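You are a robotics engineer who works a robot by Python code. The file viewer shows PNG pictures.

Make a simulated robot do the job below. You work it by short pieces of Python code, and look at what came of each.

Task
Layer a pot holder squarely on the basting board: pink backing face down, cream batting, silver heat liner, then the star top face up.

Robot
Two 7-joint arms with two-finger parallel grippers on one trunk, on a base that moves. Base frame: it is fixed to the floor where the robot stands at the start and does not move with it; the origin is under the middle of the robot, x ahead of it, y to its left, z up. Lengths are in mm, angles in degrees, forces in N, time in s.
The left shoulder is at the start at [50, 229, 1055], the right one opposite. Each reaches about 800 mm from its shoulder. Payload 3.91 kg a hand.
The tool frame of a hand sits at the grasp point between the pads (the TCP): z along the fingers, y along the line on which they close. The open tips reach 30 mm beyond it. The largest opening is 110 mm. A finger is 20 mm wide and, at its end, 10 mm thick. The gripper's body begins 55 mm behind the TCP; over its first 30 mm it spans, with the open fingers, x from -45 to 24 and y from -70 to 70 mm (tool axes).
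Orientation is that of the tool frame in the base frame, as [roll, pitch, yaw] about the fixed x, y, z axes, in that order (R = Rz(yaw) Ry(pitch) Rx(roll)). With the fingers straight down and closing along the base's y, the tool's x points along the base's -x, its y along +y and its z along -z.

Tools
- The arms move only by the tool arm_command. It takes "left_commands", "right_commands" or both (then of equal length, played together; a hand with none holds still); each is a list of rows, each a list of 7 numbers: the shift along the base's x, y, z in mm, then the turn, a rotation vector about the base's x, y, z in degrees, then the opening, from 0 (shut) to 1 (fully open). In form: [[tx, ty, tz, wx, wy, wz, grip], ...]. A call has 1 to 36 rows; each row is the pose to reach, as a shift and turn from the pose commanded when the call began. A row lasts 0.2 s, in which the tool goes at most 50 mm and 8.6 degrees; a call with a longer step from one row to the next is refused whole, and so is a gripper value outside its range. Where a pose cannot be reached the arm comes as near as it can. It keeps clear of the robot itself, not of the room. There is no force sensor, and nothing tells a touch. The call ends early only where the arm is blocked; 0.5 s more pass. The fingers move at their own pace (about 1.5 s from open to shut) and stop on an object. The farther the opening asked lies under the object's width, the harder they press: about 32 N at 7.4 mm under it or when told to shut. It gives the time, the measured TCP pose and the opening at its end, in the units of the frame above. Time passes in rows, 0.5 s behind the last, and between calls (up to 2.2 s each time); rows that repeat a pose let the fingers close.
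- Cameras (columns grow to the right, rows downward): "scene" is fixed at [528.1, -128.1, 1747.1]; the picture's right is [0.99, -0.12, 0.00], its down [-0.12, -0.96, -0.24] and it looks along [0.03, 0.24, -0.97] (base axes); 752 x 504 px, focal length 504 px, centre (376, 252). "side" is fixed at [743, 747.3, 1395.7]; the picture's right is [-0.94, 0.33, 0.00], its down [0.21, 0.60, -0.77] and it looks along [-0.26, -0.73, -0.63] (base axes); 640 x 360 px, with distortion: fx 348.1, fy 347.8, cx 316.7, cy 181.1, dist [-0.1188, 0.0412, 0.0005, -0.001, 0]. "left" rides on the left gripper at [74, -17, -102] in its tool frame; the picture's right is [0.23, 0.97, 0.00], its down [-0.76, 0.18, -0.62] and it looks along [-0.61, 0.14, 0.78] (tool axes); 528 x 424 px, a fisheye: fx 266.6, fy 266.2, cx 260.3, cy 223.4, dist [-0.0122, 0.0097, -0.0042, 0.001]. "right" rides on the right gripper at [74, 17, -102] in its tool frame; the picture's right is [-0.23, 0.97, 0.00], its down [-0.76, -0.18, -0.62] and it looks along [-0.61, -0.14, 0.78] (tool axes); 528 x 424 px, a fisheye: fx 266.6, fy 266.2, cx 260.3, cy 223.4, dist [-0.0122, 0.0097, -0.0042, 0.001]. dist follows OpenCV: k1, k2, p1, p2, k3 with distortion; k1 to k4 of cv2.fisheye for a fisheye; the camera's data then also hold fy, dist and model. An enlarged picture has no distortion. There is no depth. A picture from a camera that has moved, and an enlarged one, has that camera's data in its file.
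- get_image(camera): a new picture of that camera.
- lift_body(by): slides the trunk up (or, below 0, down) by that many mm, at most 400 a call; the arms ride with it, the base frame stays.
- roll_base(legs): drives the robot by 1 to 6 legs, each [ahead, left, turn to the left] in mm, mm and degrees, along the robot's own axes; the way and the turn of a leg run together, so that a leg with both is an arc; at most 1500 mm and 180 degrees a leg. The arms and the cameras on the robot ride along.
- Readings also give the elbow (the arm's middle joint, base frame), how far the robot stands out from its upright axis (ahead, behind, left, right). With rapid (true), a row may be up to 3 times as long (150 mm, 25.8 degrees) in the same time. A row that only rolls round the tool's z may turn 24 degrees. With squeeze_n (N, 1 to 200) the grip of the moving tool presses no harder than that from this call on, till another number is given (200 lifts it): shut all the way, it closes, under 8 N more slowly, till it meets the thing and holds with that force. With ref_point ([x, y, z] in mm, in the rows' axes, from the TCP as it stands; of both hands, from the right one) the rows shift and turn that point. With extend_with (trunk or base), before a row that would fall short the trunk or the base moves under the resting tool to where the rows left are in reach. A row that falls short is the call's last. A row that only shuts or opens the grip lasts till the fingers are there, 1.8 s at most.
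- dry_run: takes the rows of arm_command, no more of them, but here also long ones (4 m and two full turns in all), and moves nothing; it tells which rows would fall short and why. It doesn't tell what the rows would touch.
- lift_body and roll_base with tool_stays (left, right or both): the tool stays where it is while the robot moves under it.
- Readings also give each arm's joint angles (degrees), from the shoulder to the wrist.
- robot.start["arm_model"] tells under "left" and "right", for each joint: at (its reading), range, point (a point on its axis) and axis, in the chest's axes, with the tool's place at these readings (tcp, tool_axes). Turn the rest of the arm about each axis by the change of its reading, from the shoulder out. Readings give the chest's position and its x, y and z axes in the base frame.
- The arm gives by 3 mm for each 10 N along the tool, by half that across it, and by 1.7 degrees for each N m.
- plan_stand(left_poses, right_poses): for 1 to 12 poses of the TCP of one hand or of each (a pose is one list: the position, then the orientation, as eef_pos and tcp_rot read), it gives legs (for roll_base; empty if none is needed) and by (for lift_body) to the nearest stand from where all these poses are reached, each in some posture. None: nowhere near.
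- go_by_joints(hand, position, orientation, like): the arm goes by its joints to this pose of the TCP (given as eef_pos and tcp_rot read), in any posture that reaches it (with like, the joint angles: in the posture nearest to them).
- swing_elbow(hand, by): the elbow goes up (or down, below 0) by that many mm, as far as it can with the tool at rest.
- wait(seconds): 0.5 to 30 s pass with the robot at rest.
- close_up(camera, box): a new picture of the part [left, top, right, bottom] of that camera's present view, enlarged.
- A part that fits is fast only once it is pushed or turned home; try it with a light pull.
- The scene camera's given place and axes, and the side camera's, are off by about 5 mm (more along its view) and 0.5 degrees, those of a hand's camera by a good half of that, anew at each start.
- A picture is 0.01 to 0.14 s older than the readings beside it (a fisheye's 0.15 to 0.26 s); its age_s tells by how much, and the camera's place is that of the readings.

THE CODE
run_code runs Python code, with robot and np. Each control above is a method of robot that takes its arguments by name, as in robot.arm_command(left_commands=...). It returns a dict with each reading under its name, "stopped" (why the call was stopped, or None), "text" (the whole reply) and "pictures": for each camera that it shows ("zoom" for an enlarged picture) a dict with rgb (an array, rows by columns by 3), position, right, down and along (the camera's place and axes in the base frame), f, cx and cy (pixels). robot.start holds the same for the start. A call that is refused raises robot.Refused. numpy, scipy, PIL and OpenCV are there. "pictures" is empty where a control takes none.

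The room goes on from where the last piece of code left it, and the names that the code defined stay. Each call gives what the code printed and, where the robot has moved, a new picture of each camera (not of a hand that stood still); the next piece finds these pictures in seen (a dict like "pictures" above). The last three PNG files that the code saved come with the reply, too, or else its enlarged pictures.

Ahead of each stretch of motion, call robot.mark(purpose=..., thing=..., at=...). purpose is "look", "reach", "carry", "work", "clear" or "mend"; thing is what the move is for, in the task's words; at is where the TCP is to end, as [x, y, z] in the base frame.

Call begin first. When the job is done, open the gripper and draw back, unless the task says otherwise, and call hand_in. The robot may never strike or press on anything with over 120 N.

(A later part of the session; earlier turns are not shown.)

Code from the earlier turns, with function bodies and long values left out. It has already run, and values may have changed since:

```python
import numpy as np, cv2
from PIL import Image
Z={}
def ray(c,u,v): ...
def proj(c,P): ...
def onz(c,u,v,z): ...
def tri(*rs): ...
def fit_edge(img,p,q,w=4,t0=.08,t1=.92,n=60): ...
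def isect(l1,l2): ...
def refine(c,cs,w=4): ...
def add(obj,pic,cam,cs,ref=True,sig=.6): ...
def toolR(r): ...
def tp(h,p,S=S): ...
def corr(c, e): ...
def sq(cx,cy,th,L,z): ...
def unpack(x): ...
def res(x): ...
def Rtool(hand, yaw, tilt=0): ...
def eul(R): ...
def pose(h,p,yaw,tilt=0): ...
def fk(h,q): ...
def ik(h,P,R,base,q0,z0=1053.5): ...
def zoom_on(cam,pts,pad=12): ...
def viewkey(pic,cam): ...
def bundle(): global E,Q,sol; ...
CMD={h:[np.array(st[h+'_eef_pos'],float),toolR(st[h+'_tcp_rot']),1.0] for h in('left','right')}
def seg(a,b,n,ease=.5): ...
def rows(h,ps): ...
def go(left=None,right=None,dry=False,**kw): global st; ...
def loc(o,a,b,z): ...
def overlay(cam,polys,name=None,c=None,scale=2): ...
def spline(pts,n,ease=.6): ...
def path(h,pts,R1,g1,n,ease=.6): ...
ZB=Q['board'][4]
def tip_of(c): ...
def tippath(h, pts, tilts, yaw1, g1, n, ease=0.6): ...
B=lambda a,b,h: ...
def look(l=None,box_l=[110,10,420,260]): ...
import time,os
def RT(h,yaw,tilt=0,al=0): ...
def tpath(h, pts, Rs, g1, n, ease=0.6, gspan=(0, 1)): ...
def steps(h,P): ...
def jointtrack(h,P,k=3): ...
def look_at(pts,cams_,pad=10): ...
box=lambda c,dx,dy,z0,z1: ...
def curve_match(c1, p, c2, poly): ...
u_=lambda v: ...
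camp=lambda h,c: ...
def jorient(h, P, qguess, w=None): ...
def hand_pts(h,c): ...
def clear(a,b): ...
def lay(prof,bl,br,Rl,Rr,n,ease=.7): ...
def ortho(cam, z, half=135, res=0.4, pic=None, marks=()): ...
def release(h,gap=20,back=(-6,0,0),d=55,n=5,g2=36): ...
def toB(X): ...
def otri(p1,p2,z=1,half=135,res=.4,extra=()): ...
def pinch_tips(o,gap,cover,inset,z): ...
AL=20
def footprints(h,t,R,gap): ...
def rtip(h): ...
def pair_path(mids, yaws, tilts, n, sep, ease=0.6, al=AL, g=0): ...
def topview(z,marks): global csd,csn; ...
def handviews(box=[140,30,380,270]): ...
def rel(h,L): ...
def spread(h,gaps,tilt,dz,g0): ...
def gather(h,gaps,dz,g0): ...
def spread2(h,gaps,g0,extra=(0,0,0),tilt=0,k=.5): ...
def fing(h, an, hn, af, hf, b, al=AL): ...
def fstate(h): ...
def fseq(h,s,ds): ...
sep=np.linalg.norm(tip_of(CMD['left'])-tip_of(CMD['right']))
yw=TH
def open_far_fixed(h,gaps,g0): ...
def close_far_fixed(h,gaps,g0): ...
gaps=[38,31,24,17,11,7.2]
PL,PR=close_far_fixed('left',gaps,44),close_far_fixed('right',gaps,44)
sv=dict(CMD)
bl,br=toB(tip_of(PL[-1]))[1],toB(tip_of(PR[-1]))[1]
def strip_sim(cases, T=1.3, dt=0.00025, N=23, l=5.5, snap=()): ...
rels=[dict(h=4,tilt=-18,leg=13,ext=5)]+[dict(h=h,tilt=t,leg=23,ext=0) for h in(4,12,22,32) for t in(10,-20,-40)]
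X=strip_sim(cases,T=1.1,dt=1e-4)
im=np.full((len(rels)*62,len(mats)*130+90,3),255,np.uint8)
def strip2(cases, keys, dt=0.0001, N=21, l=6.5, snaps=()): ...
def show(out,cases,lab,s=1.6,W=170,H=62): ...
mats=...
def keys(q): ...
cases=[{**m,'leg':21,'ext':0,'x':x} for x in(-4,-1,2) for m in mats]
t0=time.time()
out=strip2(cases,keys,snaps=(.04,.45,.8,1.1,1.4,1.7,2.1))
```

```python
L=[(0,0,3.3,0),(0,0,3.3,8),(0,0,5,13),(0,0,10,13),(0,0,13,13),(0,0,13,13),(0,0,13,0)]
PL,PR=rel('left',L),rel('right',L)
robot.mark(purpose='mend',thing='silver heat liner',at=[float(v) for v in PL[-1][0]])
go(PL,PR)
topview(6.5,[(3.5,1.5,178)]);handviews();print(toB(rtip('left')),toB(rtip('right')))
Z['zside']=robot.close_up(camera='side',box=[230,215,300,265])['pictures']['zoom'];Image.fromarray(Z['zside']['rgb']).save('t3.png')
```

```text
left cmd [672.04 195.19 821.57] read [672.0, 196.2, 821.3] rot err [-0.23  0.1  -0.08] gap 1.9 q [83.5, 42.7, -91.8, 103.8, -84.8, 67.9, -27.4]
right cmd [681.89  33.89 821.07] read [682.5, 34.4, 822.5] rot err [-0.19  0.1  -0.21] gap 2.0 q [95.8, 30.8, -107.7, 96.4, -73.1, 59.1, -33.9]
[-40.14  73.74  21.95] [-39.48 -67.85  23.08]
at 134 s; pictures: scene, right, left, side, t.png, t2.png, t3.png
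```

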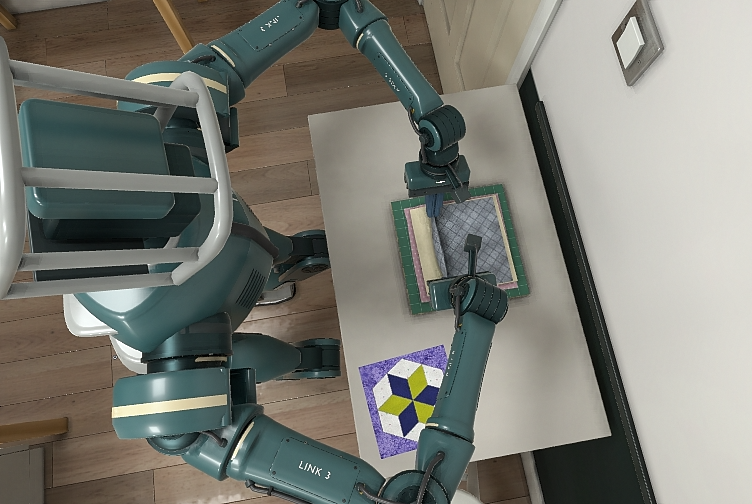

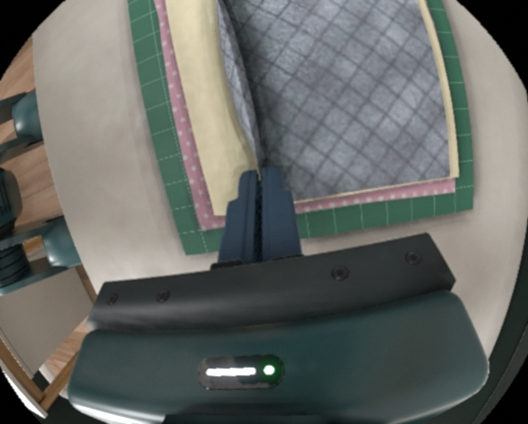

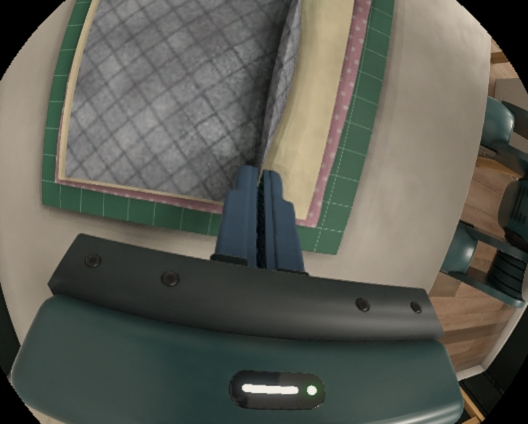

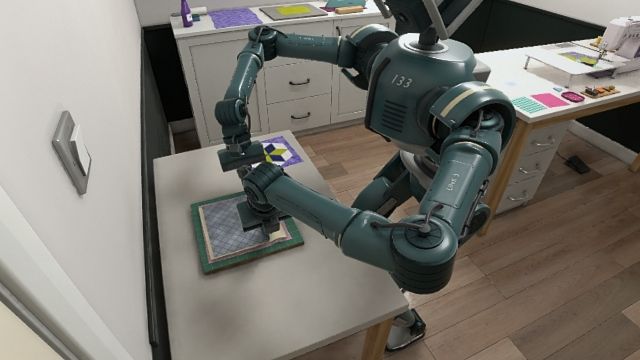

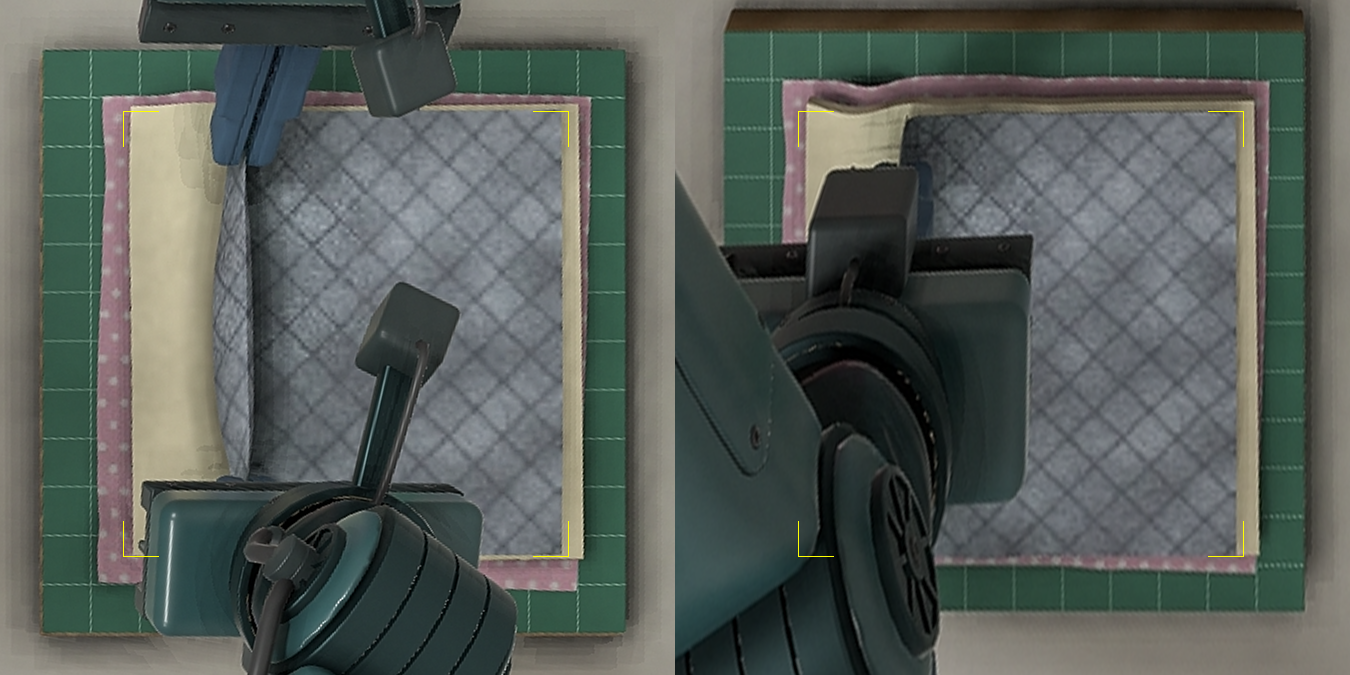

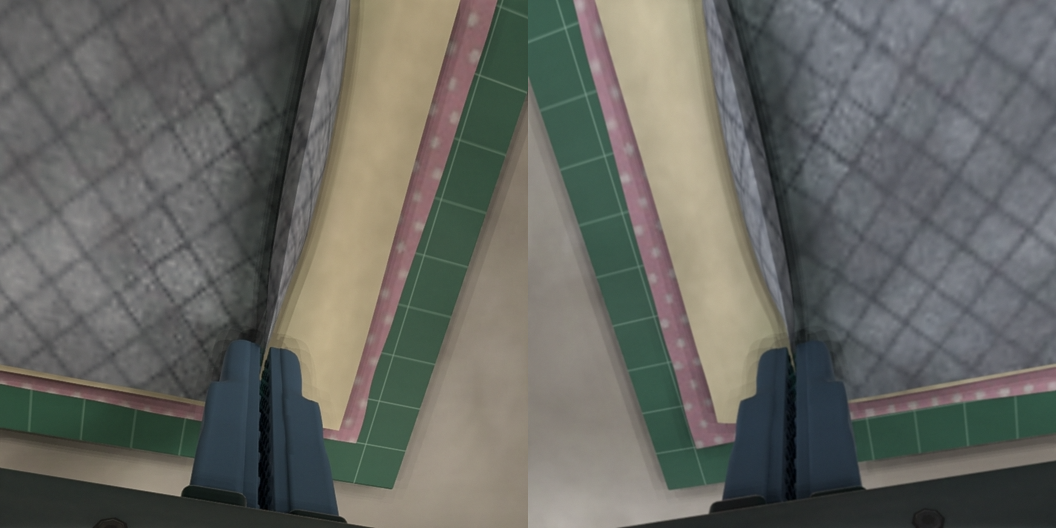

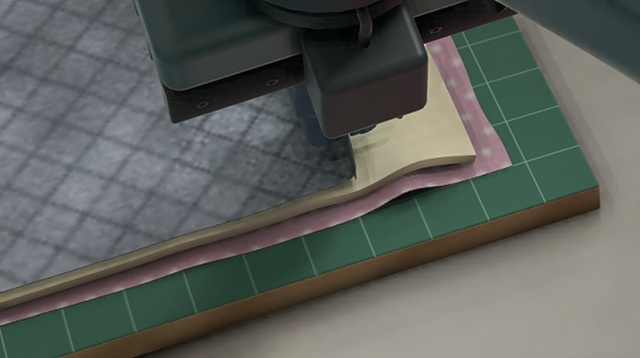

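```python
def cpose(h,ac,hc,tilt,gap,b,g=None):
    # far finger's inner tip corner (a, height of its lowest point)
    t=np.radians(tilt);R=RT(h,yw,tilt,AL);k=10*np.sin(np.radians(AL))
    return [B(ac-gap/2*np.cos(t)-k*np.sin(t),b,hc-gap/2*np.sin(t)+k*np.cos(t))-30*R[:,2],R,gap/110 if g is None else g]
def about_outer(ao,ho,tilt): t=np.radians(tilt);return (ao-10*np.cos(t),ho-10*np.sin(t),tilt)
W=[(-39.3,23,-5),(-40.5,26,-12),(-43,26.5,-20),(-45.5,25.5,-28),(-46.7,23,-36),(-47,19,-42),(-46.5,16,-42),(-46,13.3,-42)]+[about_outer(-38.6,ho,t) for ho,t in((6.3,-36),(6,-28),(5.7,-20),(5.3,-12),(5,-5),(4.9,-2))]
PL=[cpose('left',a,h_+.5,t,2,bl,0) for a,h_,t in W];PR=[cpose('right',a,h_,t,2,br,0) for a,h_,t in W]
steps('left',PL);print(min(hand_pts('left',c)[:,2].min() for c in PL[4:9])-ZB,[round(clear(a,b)) for a,b in zip(PL,PR)])
go(PL,PR,dry=True)
```

```text
left max step 6.4 8.0
6.212214747707435 [44, 44, 44, 44, 44, 44, 44, 44, 44, 44, 44, 44, 44, 44]
every row is in reach
at 134 s; pictures: scene, side
```

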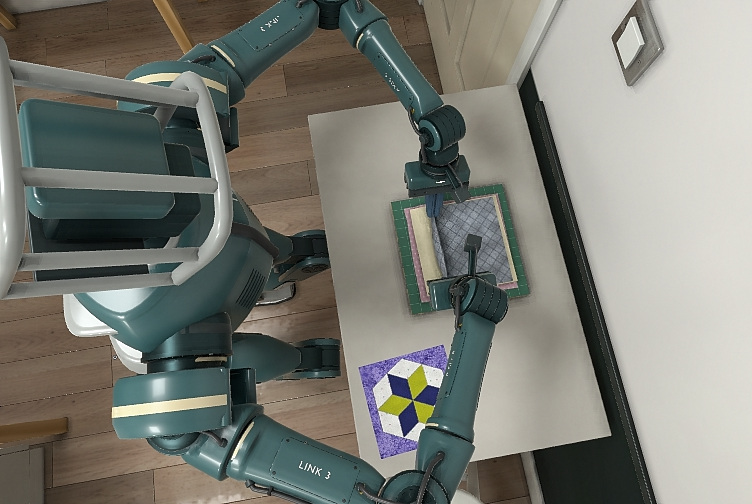

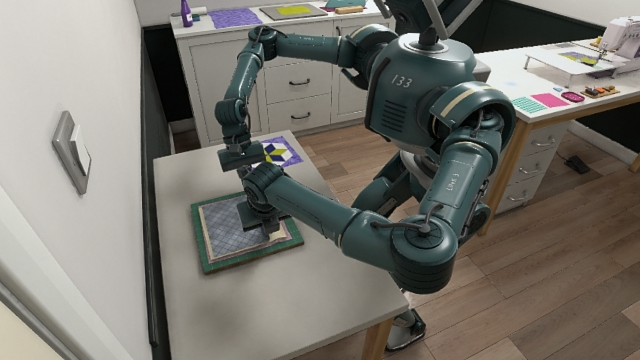

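```python
W=[(-39.2,22,-3),(-39.8,25,-8),(-41,26.5,-14),(-43,26.5,-21),(-45,26,-28),(-46.3,24,-35),(-47,21,-40),(-47,18,-42),(-46.5,15.5,-42),(-46,14.3,-42)]
PL=[cpose('left',a,h_+.3,t,2,bl,0) for a,h_,t in W];PR=[cpose('right',a,h_-.3,t,2,br,0) for a,h_,t in W]
robot.mark(purpose='work',thing='silver heat liner',at=[float(v) for v in PL[-1][0]])
go(PL,PR)
topview(6.5,[(3.5,1.5,178)]);handviews();print(toB(rtip('left')),toB(rtip('right')),toB(tip_of(CMD['left'])),toB(tip_of(CMD['right'])))
```

```text
left cmd [685.37 196.01 809.99] read [684.6, 195.3, 810.4] rot err [-0.15 -0.12  0.24] gap 1.9 q [77.4, 25.9, -89.0, 63.5, -55.3, 97.1, -41.3]
right cmd [695.23  34.7  809.39] read [696.6, 33.8, 809.5] rot err [ 0.06 -0.09 -0.33] gap 2.0 q [83.7, 12.8, -102.6, 51.1, -45.7, 97.3, -49.8]
[-45.19  72.05  18.21] [-43.05 -69.1   17.3 ] [-44.45  72.84  17.81] [-44.45 -68.24  17.21]
at 138 s; pictures: scene, right, left, side, t.png, t2.png
```

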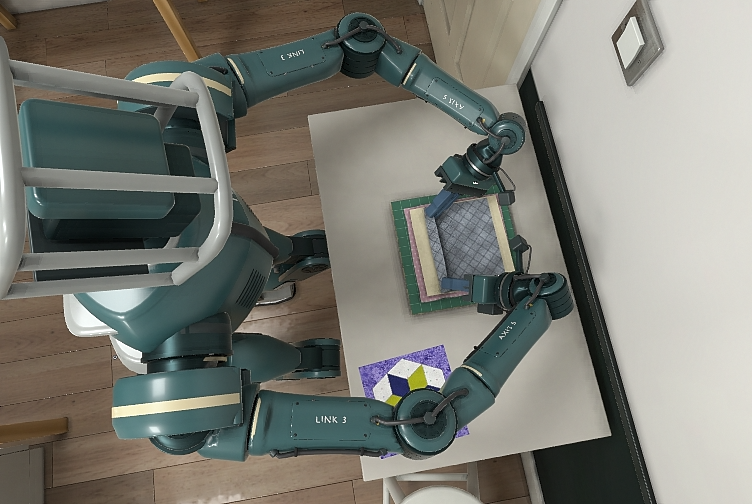

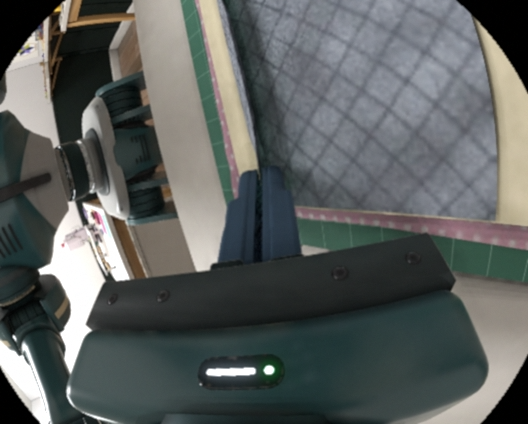

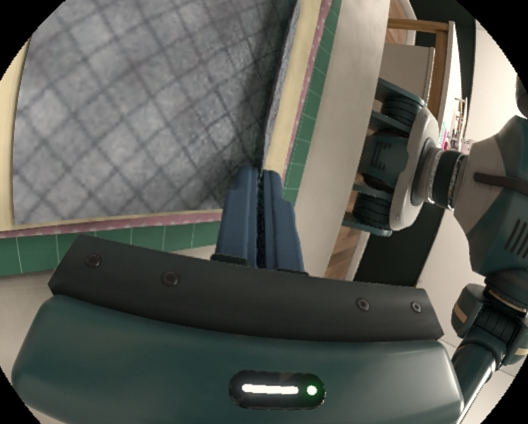

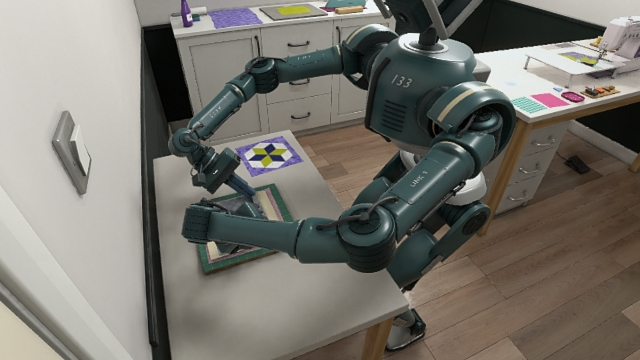

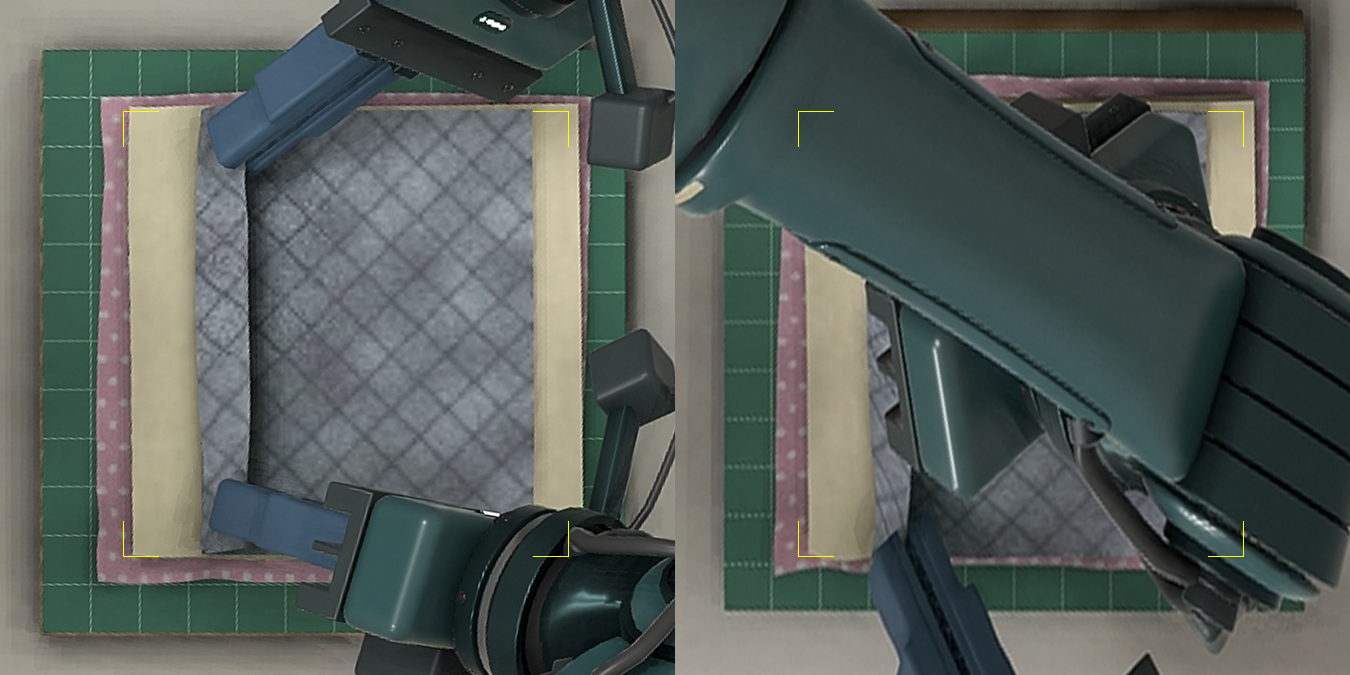

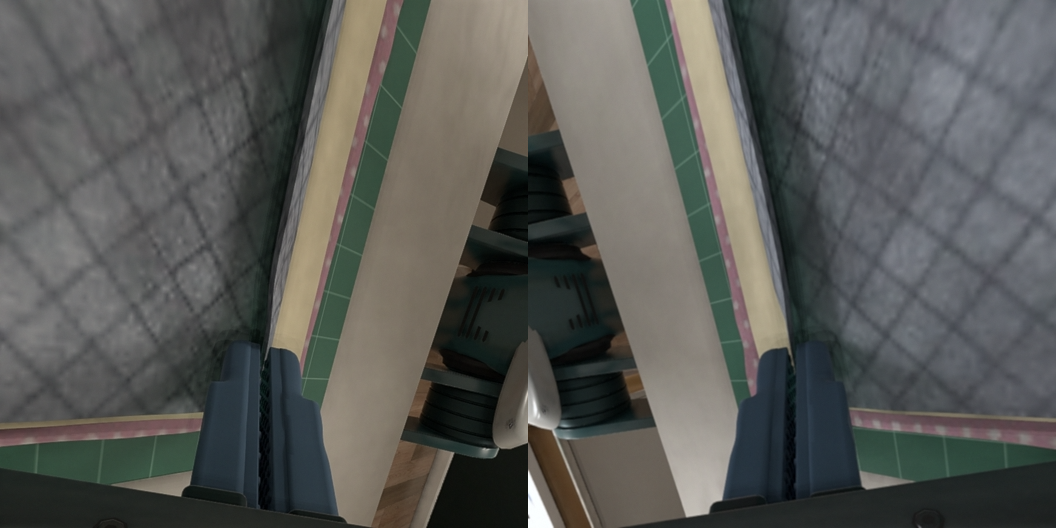

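```python
PL,PR=pair_path([B(-40,2.3,32),B(-24,2.3,62),B(8,2.3,101),B(50,2.3,135),B(88,2.3,162)],[yw]*5,[-42,-32,-16,-4,4,8],13,sep,.7)
steps('left',PL)
robot.mark(purpose='mend',thing='silver heat liner',at=[float(v) for v in PL[-1][0]])
go(PL,PR)
```

```text
left max step 19.5 7.9
left cmd [794.84 202.7  961.14] read [795.6, 202.3, 960.1] rot err [ 0.1  -0.09  0.04] gap 1.9 q [96.6, 31.7, -85.3, 77.4, -79.3, 78.9, -41.8]
right cmd [804.69  41.39 961.14] read [804.8, 40.6, 962.4] rot err [-0.2  -0.02  0.01] gap 2.0 q [104.6, 20.4, -99.4, 67.8, -66.1, 72.3, -50.0]
at 142 s; pictures: scene, right, left, side
```

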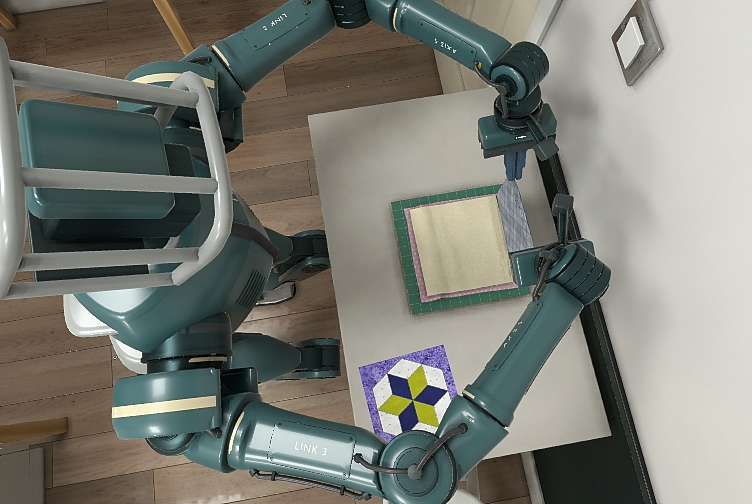

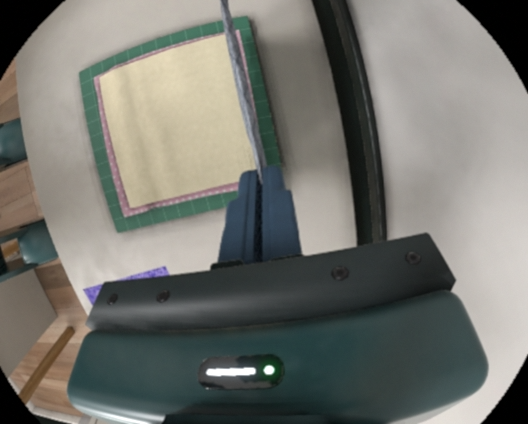

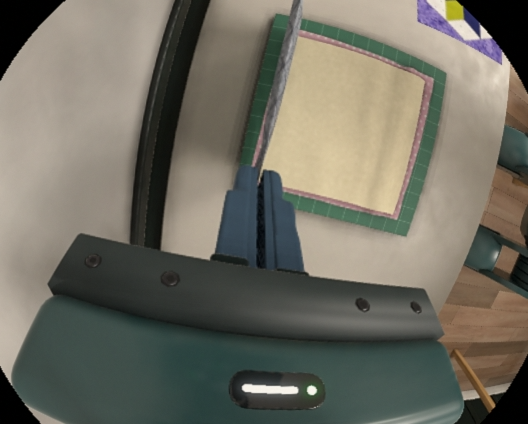

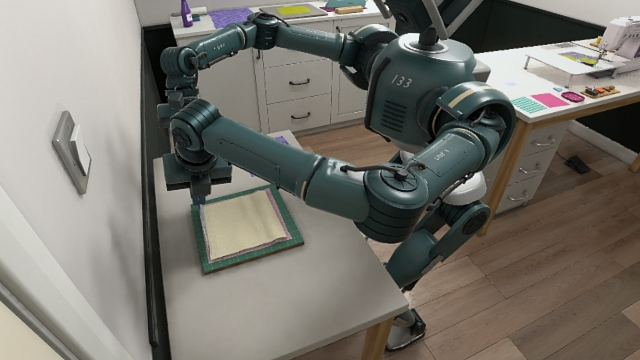

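```python
topview(14,[(5,1.5,178)])
Z['zside']=robot.close_up(camera='side',box=[175,185,255,265])['pictures']['zoom']
Image.fromarray(Z['zside']['rgb']).save('t3.png');print(toB(rtip('left')),toB(rtip('right')))
```

```text
[ 88.79  72.45 160.95] [ 88.06 -69.13 163.22]
at 144 s; pictures: t.png, t3.png
```

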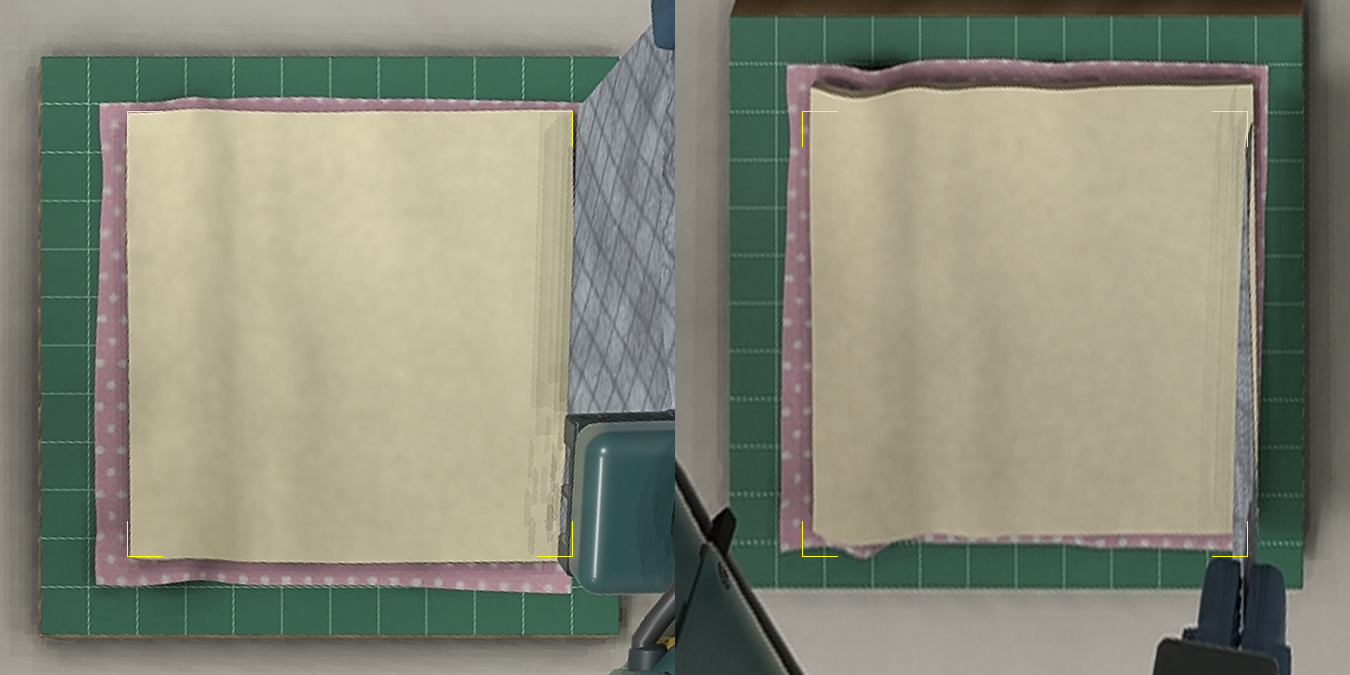

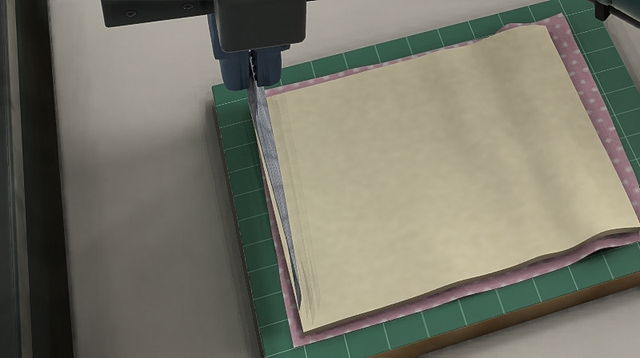

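```python
prof=[(87.5,150.5),(81,146),(69,139),(51.5,127.5),(32,111.5),(15.5,95.5),(-5.5,72.5),(-19,50),(-26,34),(-29,19.8)]
PL,PR=pair_path([B(a,2.6,h) for a,h in prof],[yw]*10,[8,8,8,8,8,6,3,-4,-14,-23,-30],17,sep,.8)
PL=[[p+[0,0,.5],R,g] for p,R,g in PL];steps('left',PL)
robot.mark(purpose='carry',thing='silver heat liner',at=[float(v) for v in PL[-1][0]])
go(PL,PR)
topview(6.5,[(5,1.5,178)]);handviews();print(toB(rtip('left')),toB(rtip('right')))
```

```text
left max step 15.0 5.7
left cmd [696.02 196.96 815.94] read [696.8, 197.4, 815.1] rot err [0.19 0.18 0.15] gap 1.9 q [79.5, 29.7, -88.7, 72.2, -62.4, 89.3, -40.4]
right cmd [705.88  35.66 815.44] read [706.4, 35.8, 815.5] rot err [ 0.07  0.02 -0.07] gap 2.0 q [87.2, 17.3, -103.1, 61.8, -51.0, 86.4, -49.1]
[-28.24  73.58  19.46] [-28.46 -67.78  19.88]
at 148 s; pictures: scene, right, left, side, t.png, t2.png
```

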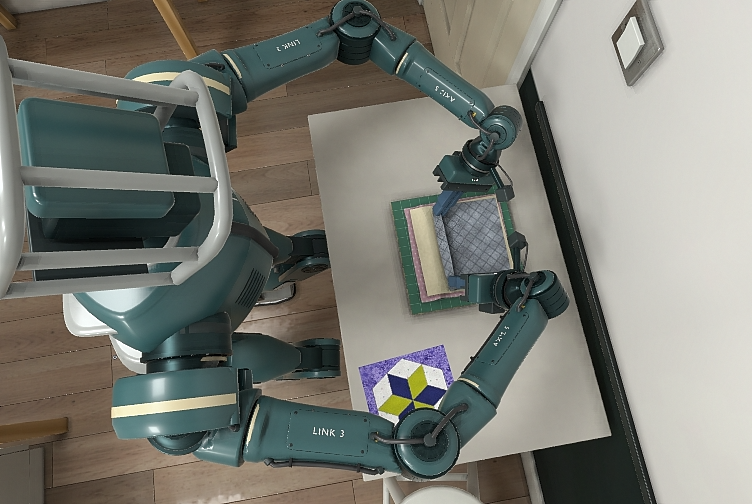

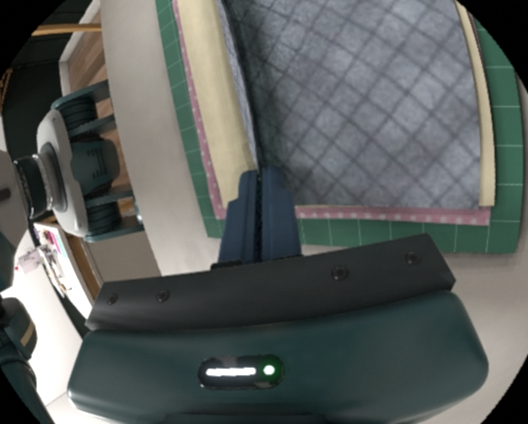

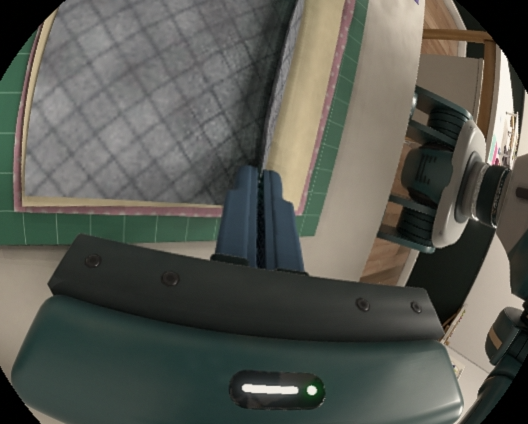

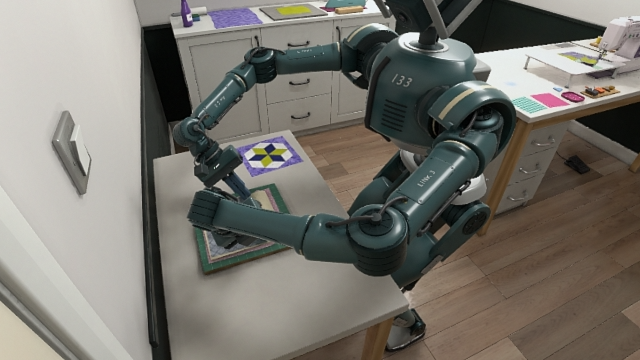

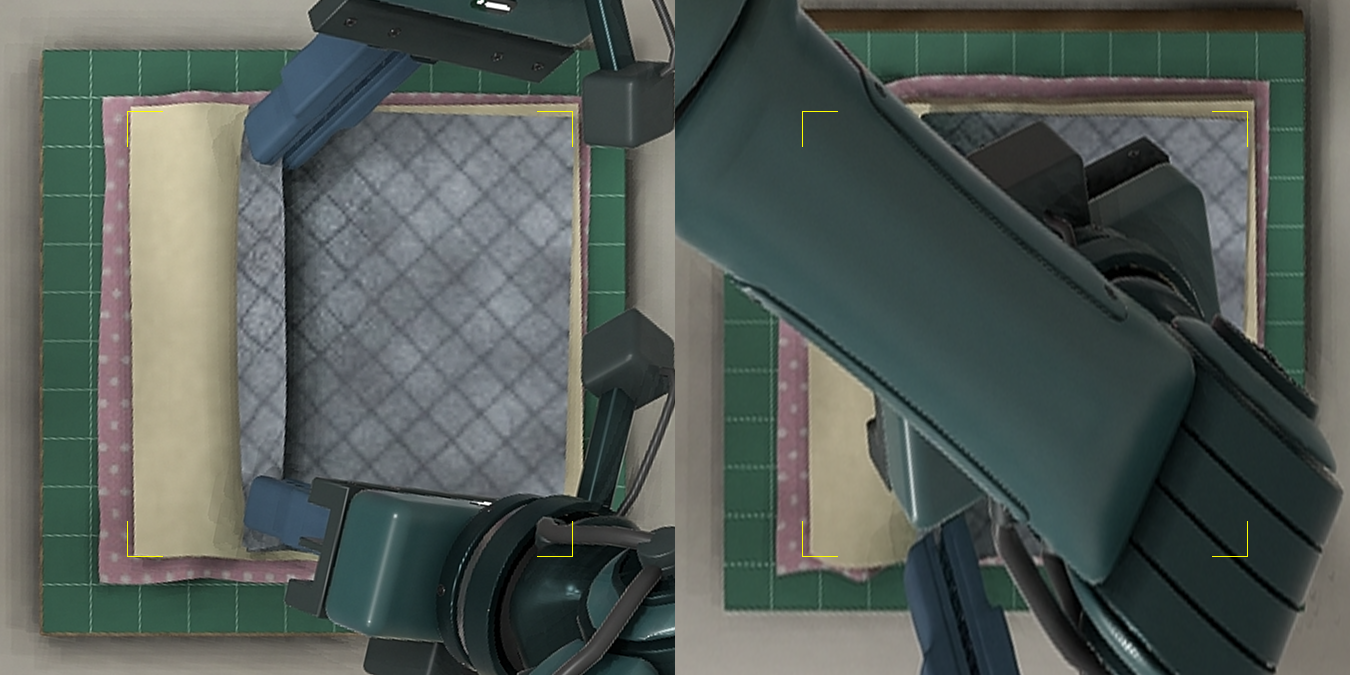

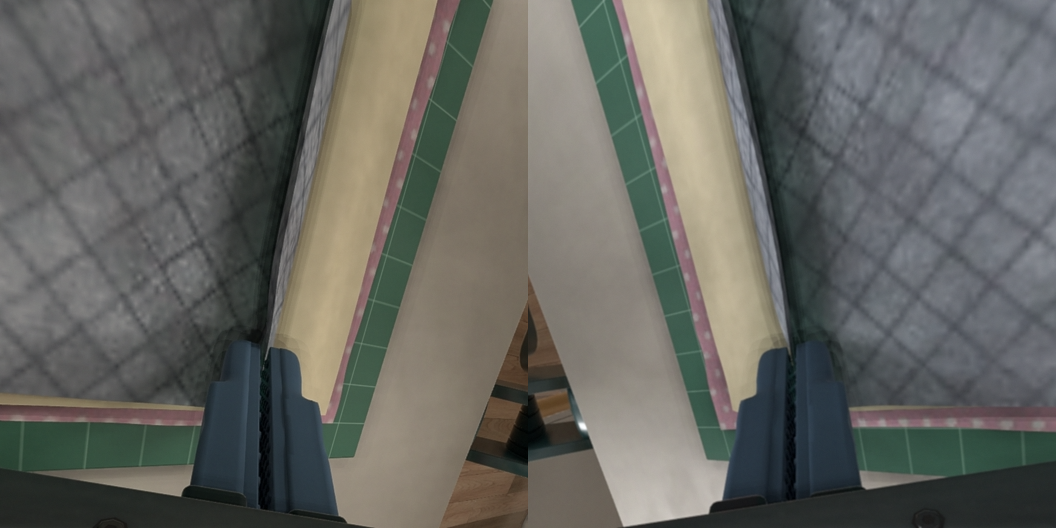

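```python
def kpose(h,n,f,b,dz=0):
    gp=np.hypot(f[0]-n[0],f[1]-n[1]);return cpose(h,f[0],f[1]+dz,np.degrees(np.arctan2(f[1]-n[1],f[0]-n[0])),gp,b)
bl,br=toB(tip_of(CMD['left']))[1],toB(tip_of(CMD['right']))[1]
KF=[((-31.5,17.2),(-25,14)),((-31.2,16.6),(-18,12.3)),((-30.8,15.8),(-11,11.3)),((-30.3,14.5),(-4,10.7)),((-30,13),(3,9.8)),((-29.5,11.3),(9,8.6)),((-29.3,9),(9.2,6.5)),((-29.3,7.2),(9.2,4.4))]
PL=[kpose('left',n,f,bl,.5) for n,f in KF];PR=[kpose('right',n,f,br) for n,f in KF];steps('left',PL)
robot.mark(purpose='work',thing='silver heat liner',at=[float(v) for v in PL[-1][0]])
go(PL,PR)
topview(6.5,[(5,1.5,178)]);handviews();print(toB(rtip('left')),toB(rtip('right')),toB(tip_of(CMD['left'])),toB(tip_of(CMD['right'])))
Z['zside']=robot.close_up(camera='side',box=[225,215,295,265])['pictures']['zoom'];Image.fromarray(Z['zside']['rgb']).save('t3.png')
```

```text
left max step 2.8 8.2
left cmd [703.16 197.4  809.06] read [703.8, 197.5, 809.4] rot err [-0.23 -0.33  0.  ] gap 38.9 q [82.5, 38.7, -92.3, 93.8, -81.8, 68.3, -33.9]
right cmd [713.01  36.09 808.56] read [712.5, 35.0, 810.2] rot err [-0.04 -0.03  0.01] gap 39.4 q [92.9, 27.1, -107.1, 85.9, -69.3, 61.3, -41.3]
[-9.   73.09 10.09] [-10.37 -69.02  10.85] [-9.8  73.14  9.71] [ -9.8  -67.94   9.21]
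at 150 s; pictures: scene, right, left, side, t.png, t2.png, t3.png
```

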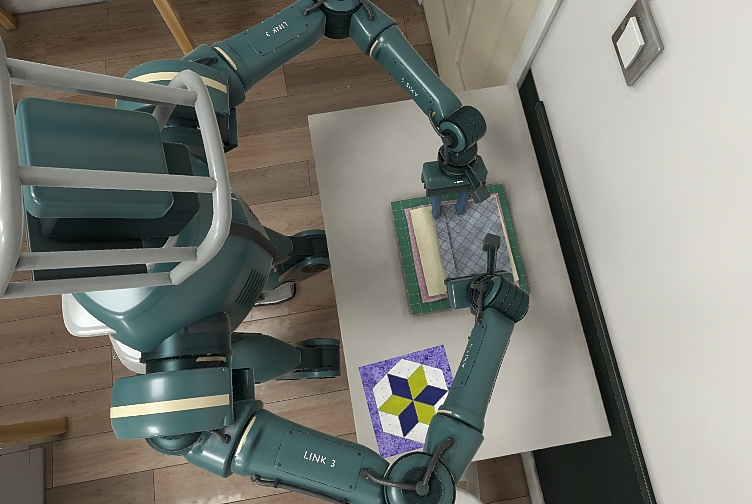

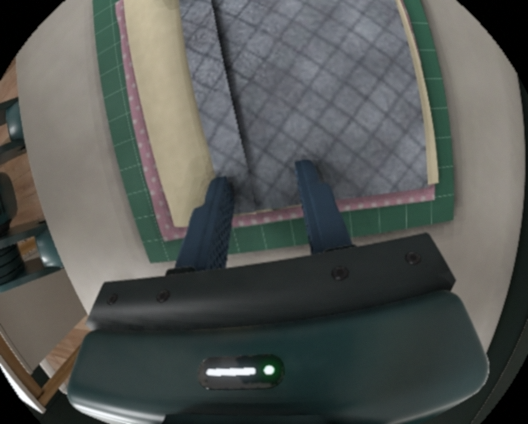

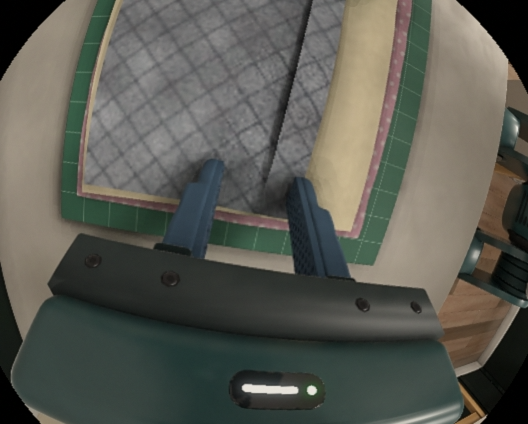

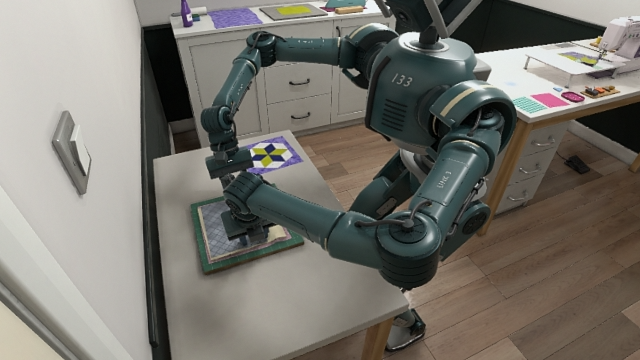

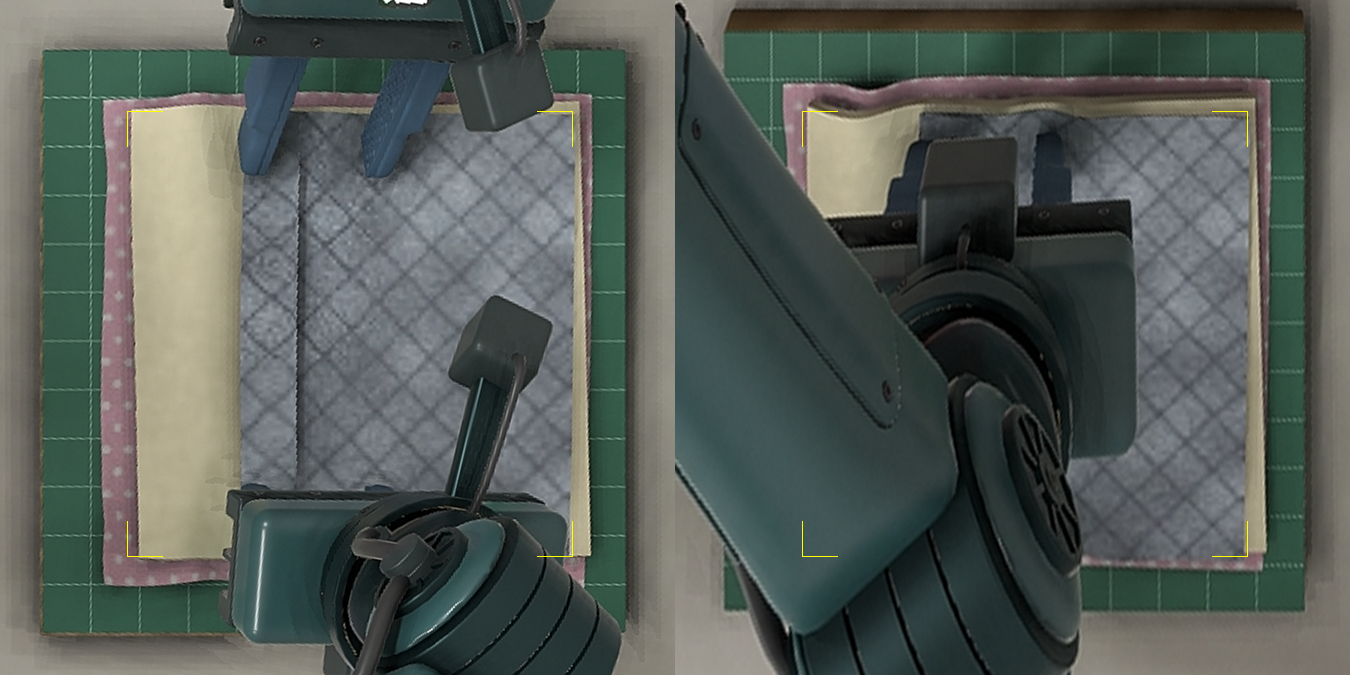

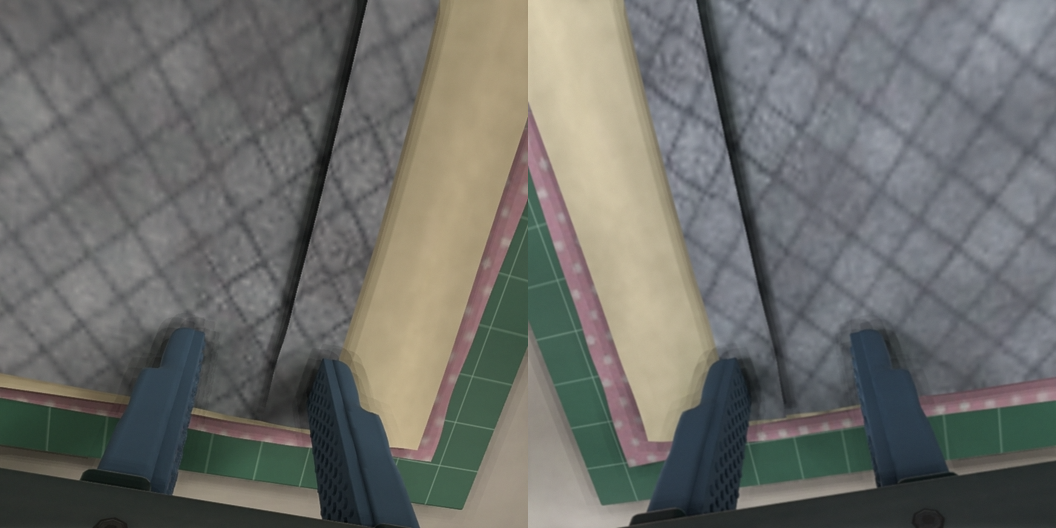

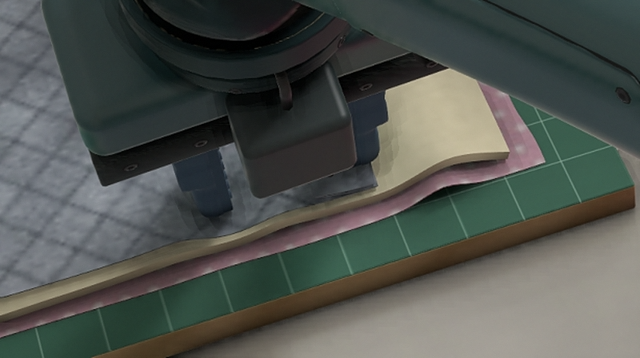

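```python
def lagged(P,g0,lag=.7):
    G=[g0]+[c[2] for c in P];P=P+[P[-1]];G=G+[G[-1]]
    return [[c[0],c[1],G[i+1]*(1-lag)+G[i]*lag] for i,c in enumerate(P)]
xs=[-34,-40,-46,-52,-58];hs=[6.8,6.2,6,6,6]
PL=lagged([kpose('left',(x,h_),(9.2,4.3),bl,0) for x,h_ in zip(xs,hs)],CMD['left'][2]);PR=lagged([kpose('right',(x,h_),(9.2,4.3),br,0) for x,h_ in zip(xs,hs)],CMD['right'][2])
robot.mark(purpose='work',thing='silver heat liner',at=[float(v) for v in PL[-1][0]])
go(PL,PR)
topview(6.5,[(5,1.5,178)]);handviews([110,30,410,270]);print(toB(rtip('left')),toB(rtip('right')),toB(tip_of(CMD['left'])),toB(tip_of(CMD['right'])))
Z['zside']=robot.close_up(camera='side',box=[225,215,305,265])['pictures']['zoom'];Image.fromarray(Z['zside']['rgb']).save('t3.png')
```

```text
left cmd [687.34 196.43 807.98] read [687.4, 194.4, 808.4] rot err [-0.2  -0.15  0.03] gap 66.7 q [82.6, 41.0, -93.0, 99.8, -85.6, 66.1, -29.9]
right cmd [697.2   35.12 807.98] read [696.4, 34.3, 808.6] rot err [ 0.02 -0.23  0.15] gap 67.2 q [94.1, 29.5, -108.5, 92.9, -73.7, 57.5, -36.5]
[-24.31  71.01   9.03] [-25.07 -68.72   9.19] [-24.31  73.14   8.57] [-24.31 -67.94   8.57]
at 152 s; pictures: scene, right, left, side, t.png, t2.png, t3.png
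```

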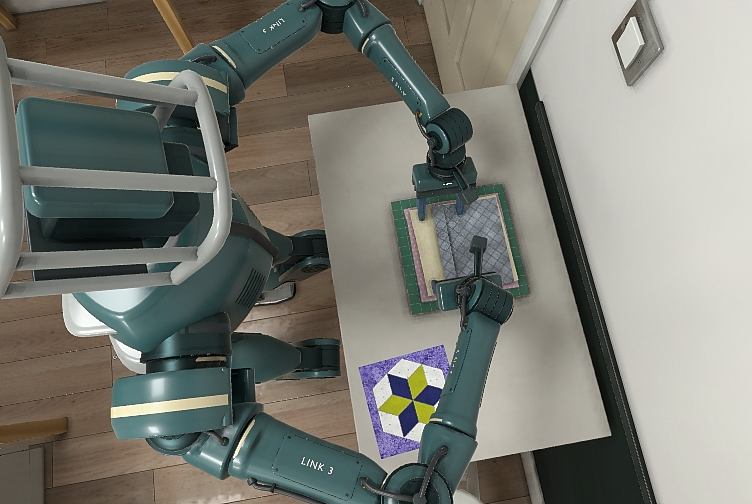

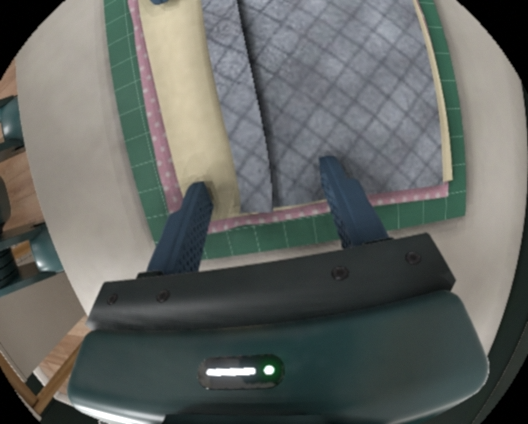

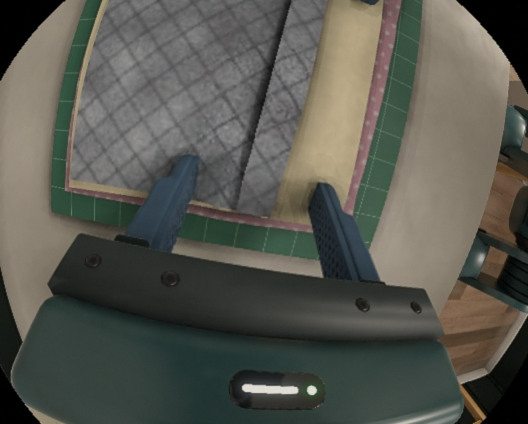

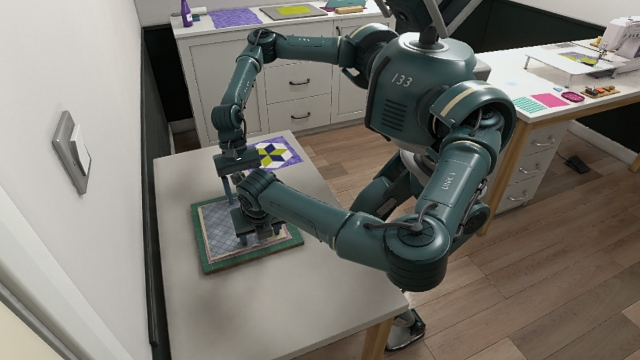

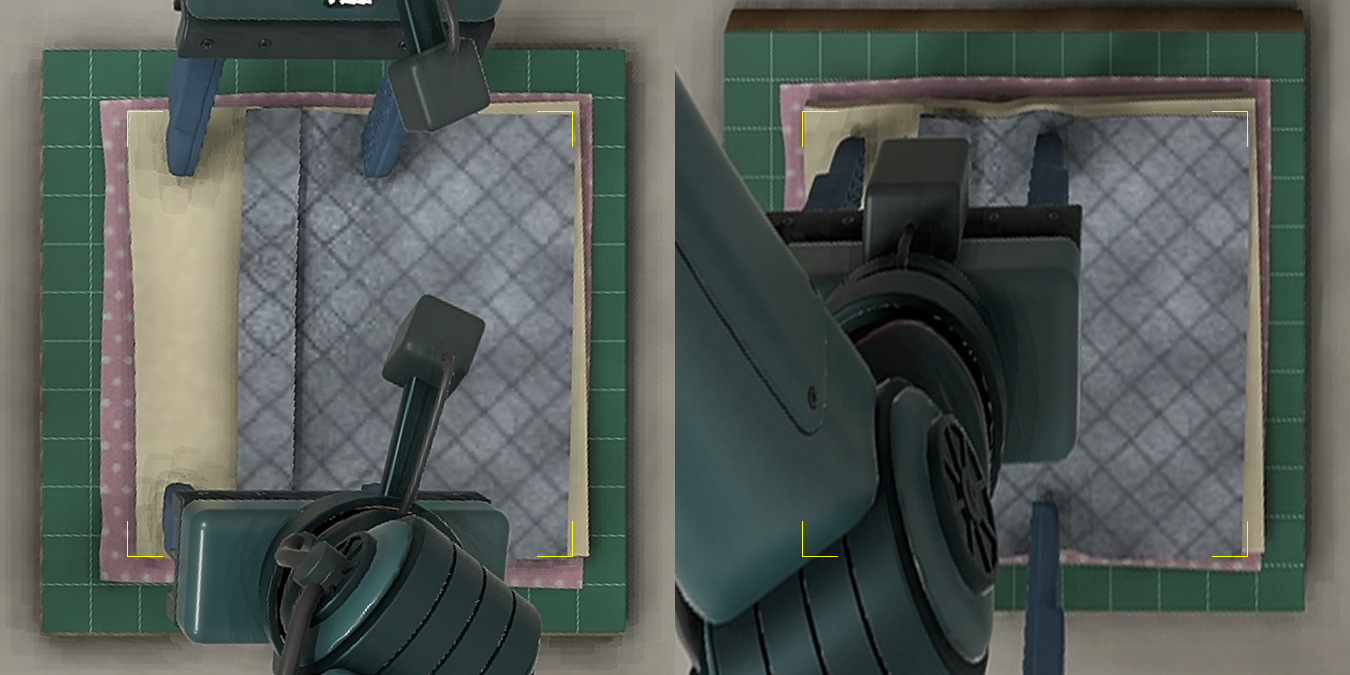

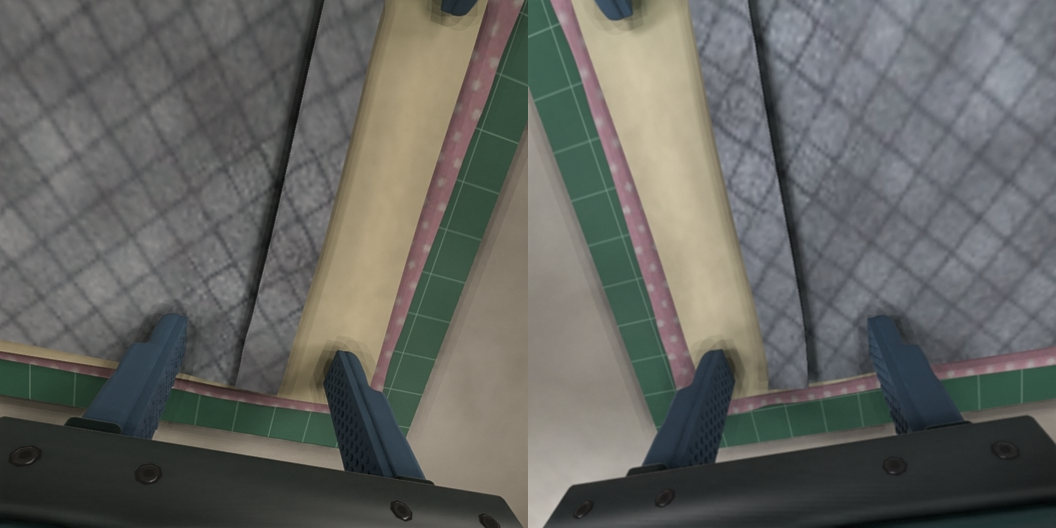

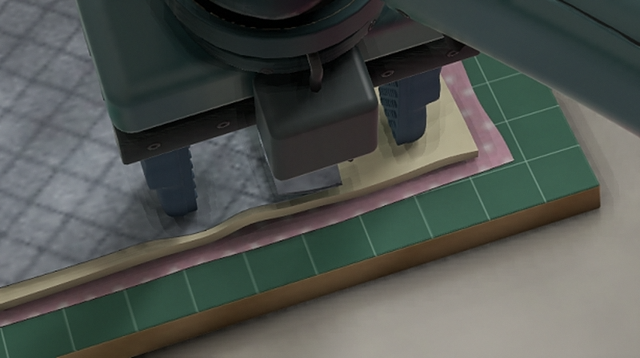

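```python
handviews([215,160,305,250])
Z['zside']=robot.close_up(camera='side',box=[238,228,278,253])['pictures']['zoom'];Image.fromarray(Z['zside']['rgb']).save('t3.png')
Z['zscene']=robot.close_up(camera='scene',box=[415,195,485,290])['pictures']['zoom'];Image.fromarray(Z['zscene']['rgb']).save('t.png')
```

```text
at 152 s; pictures: t2.png, t3.png, t.png
```

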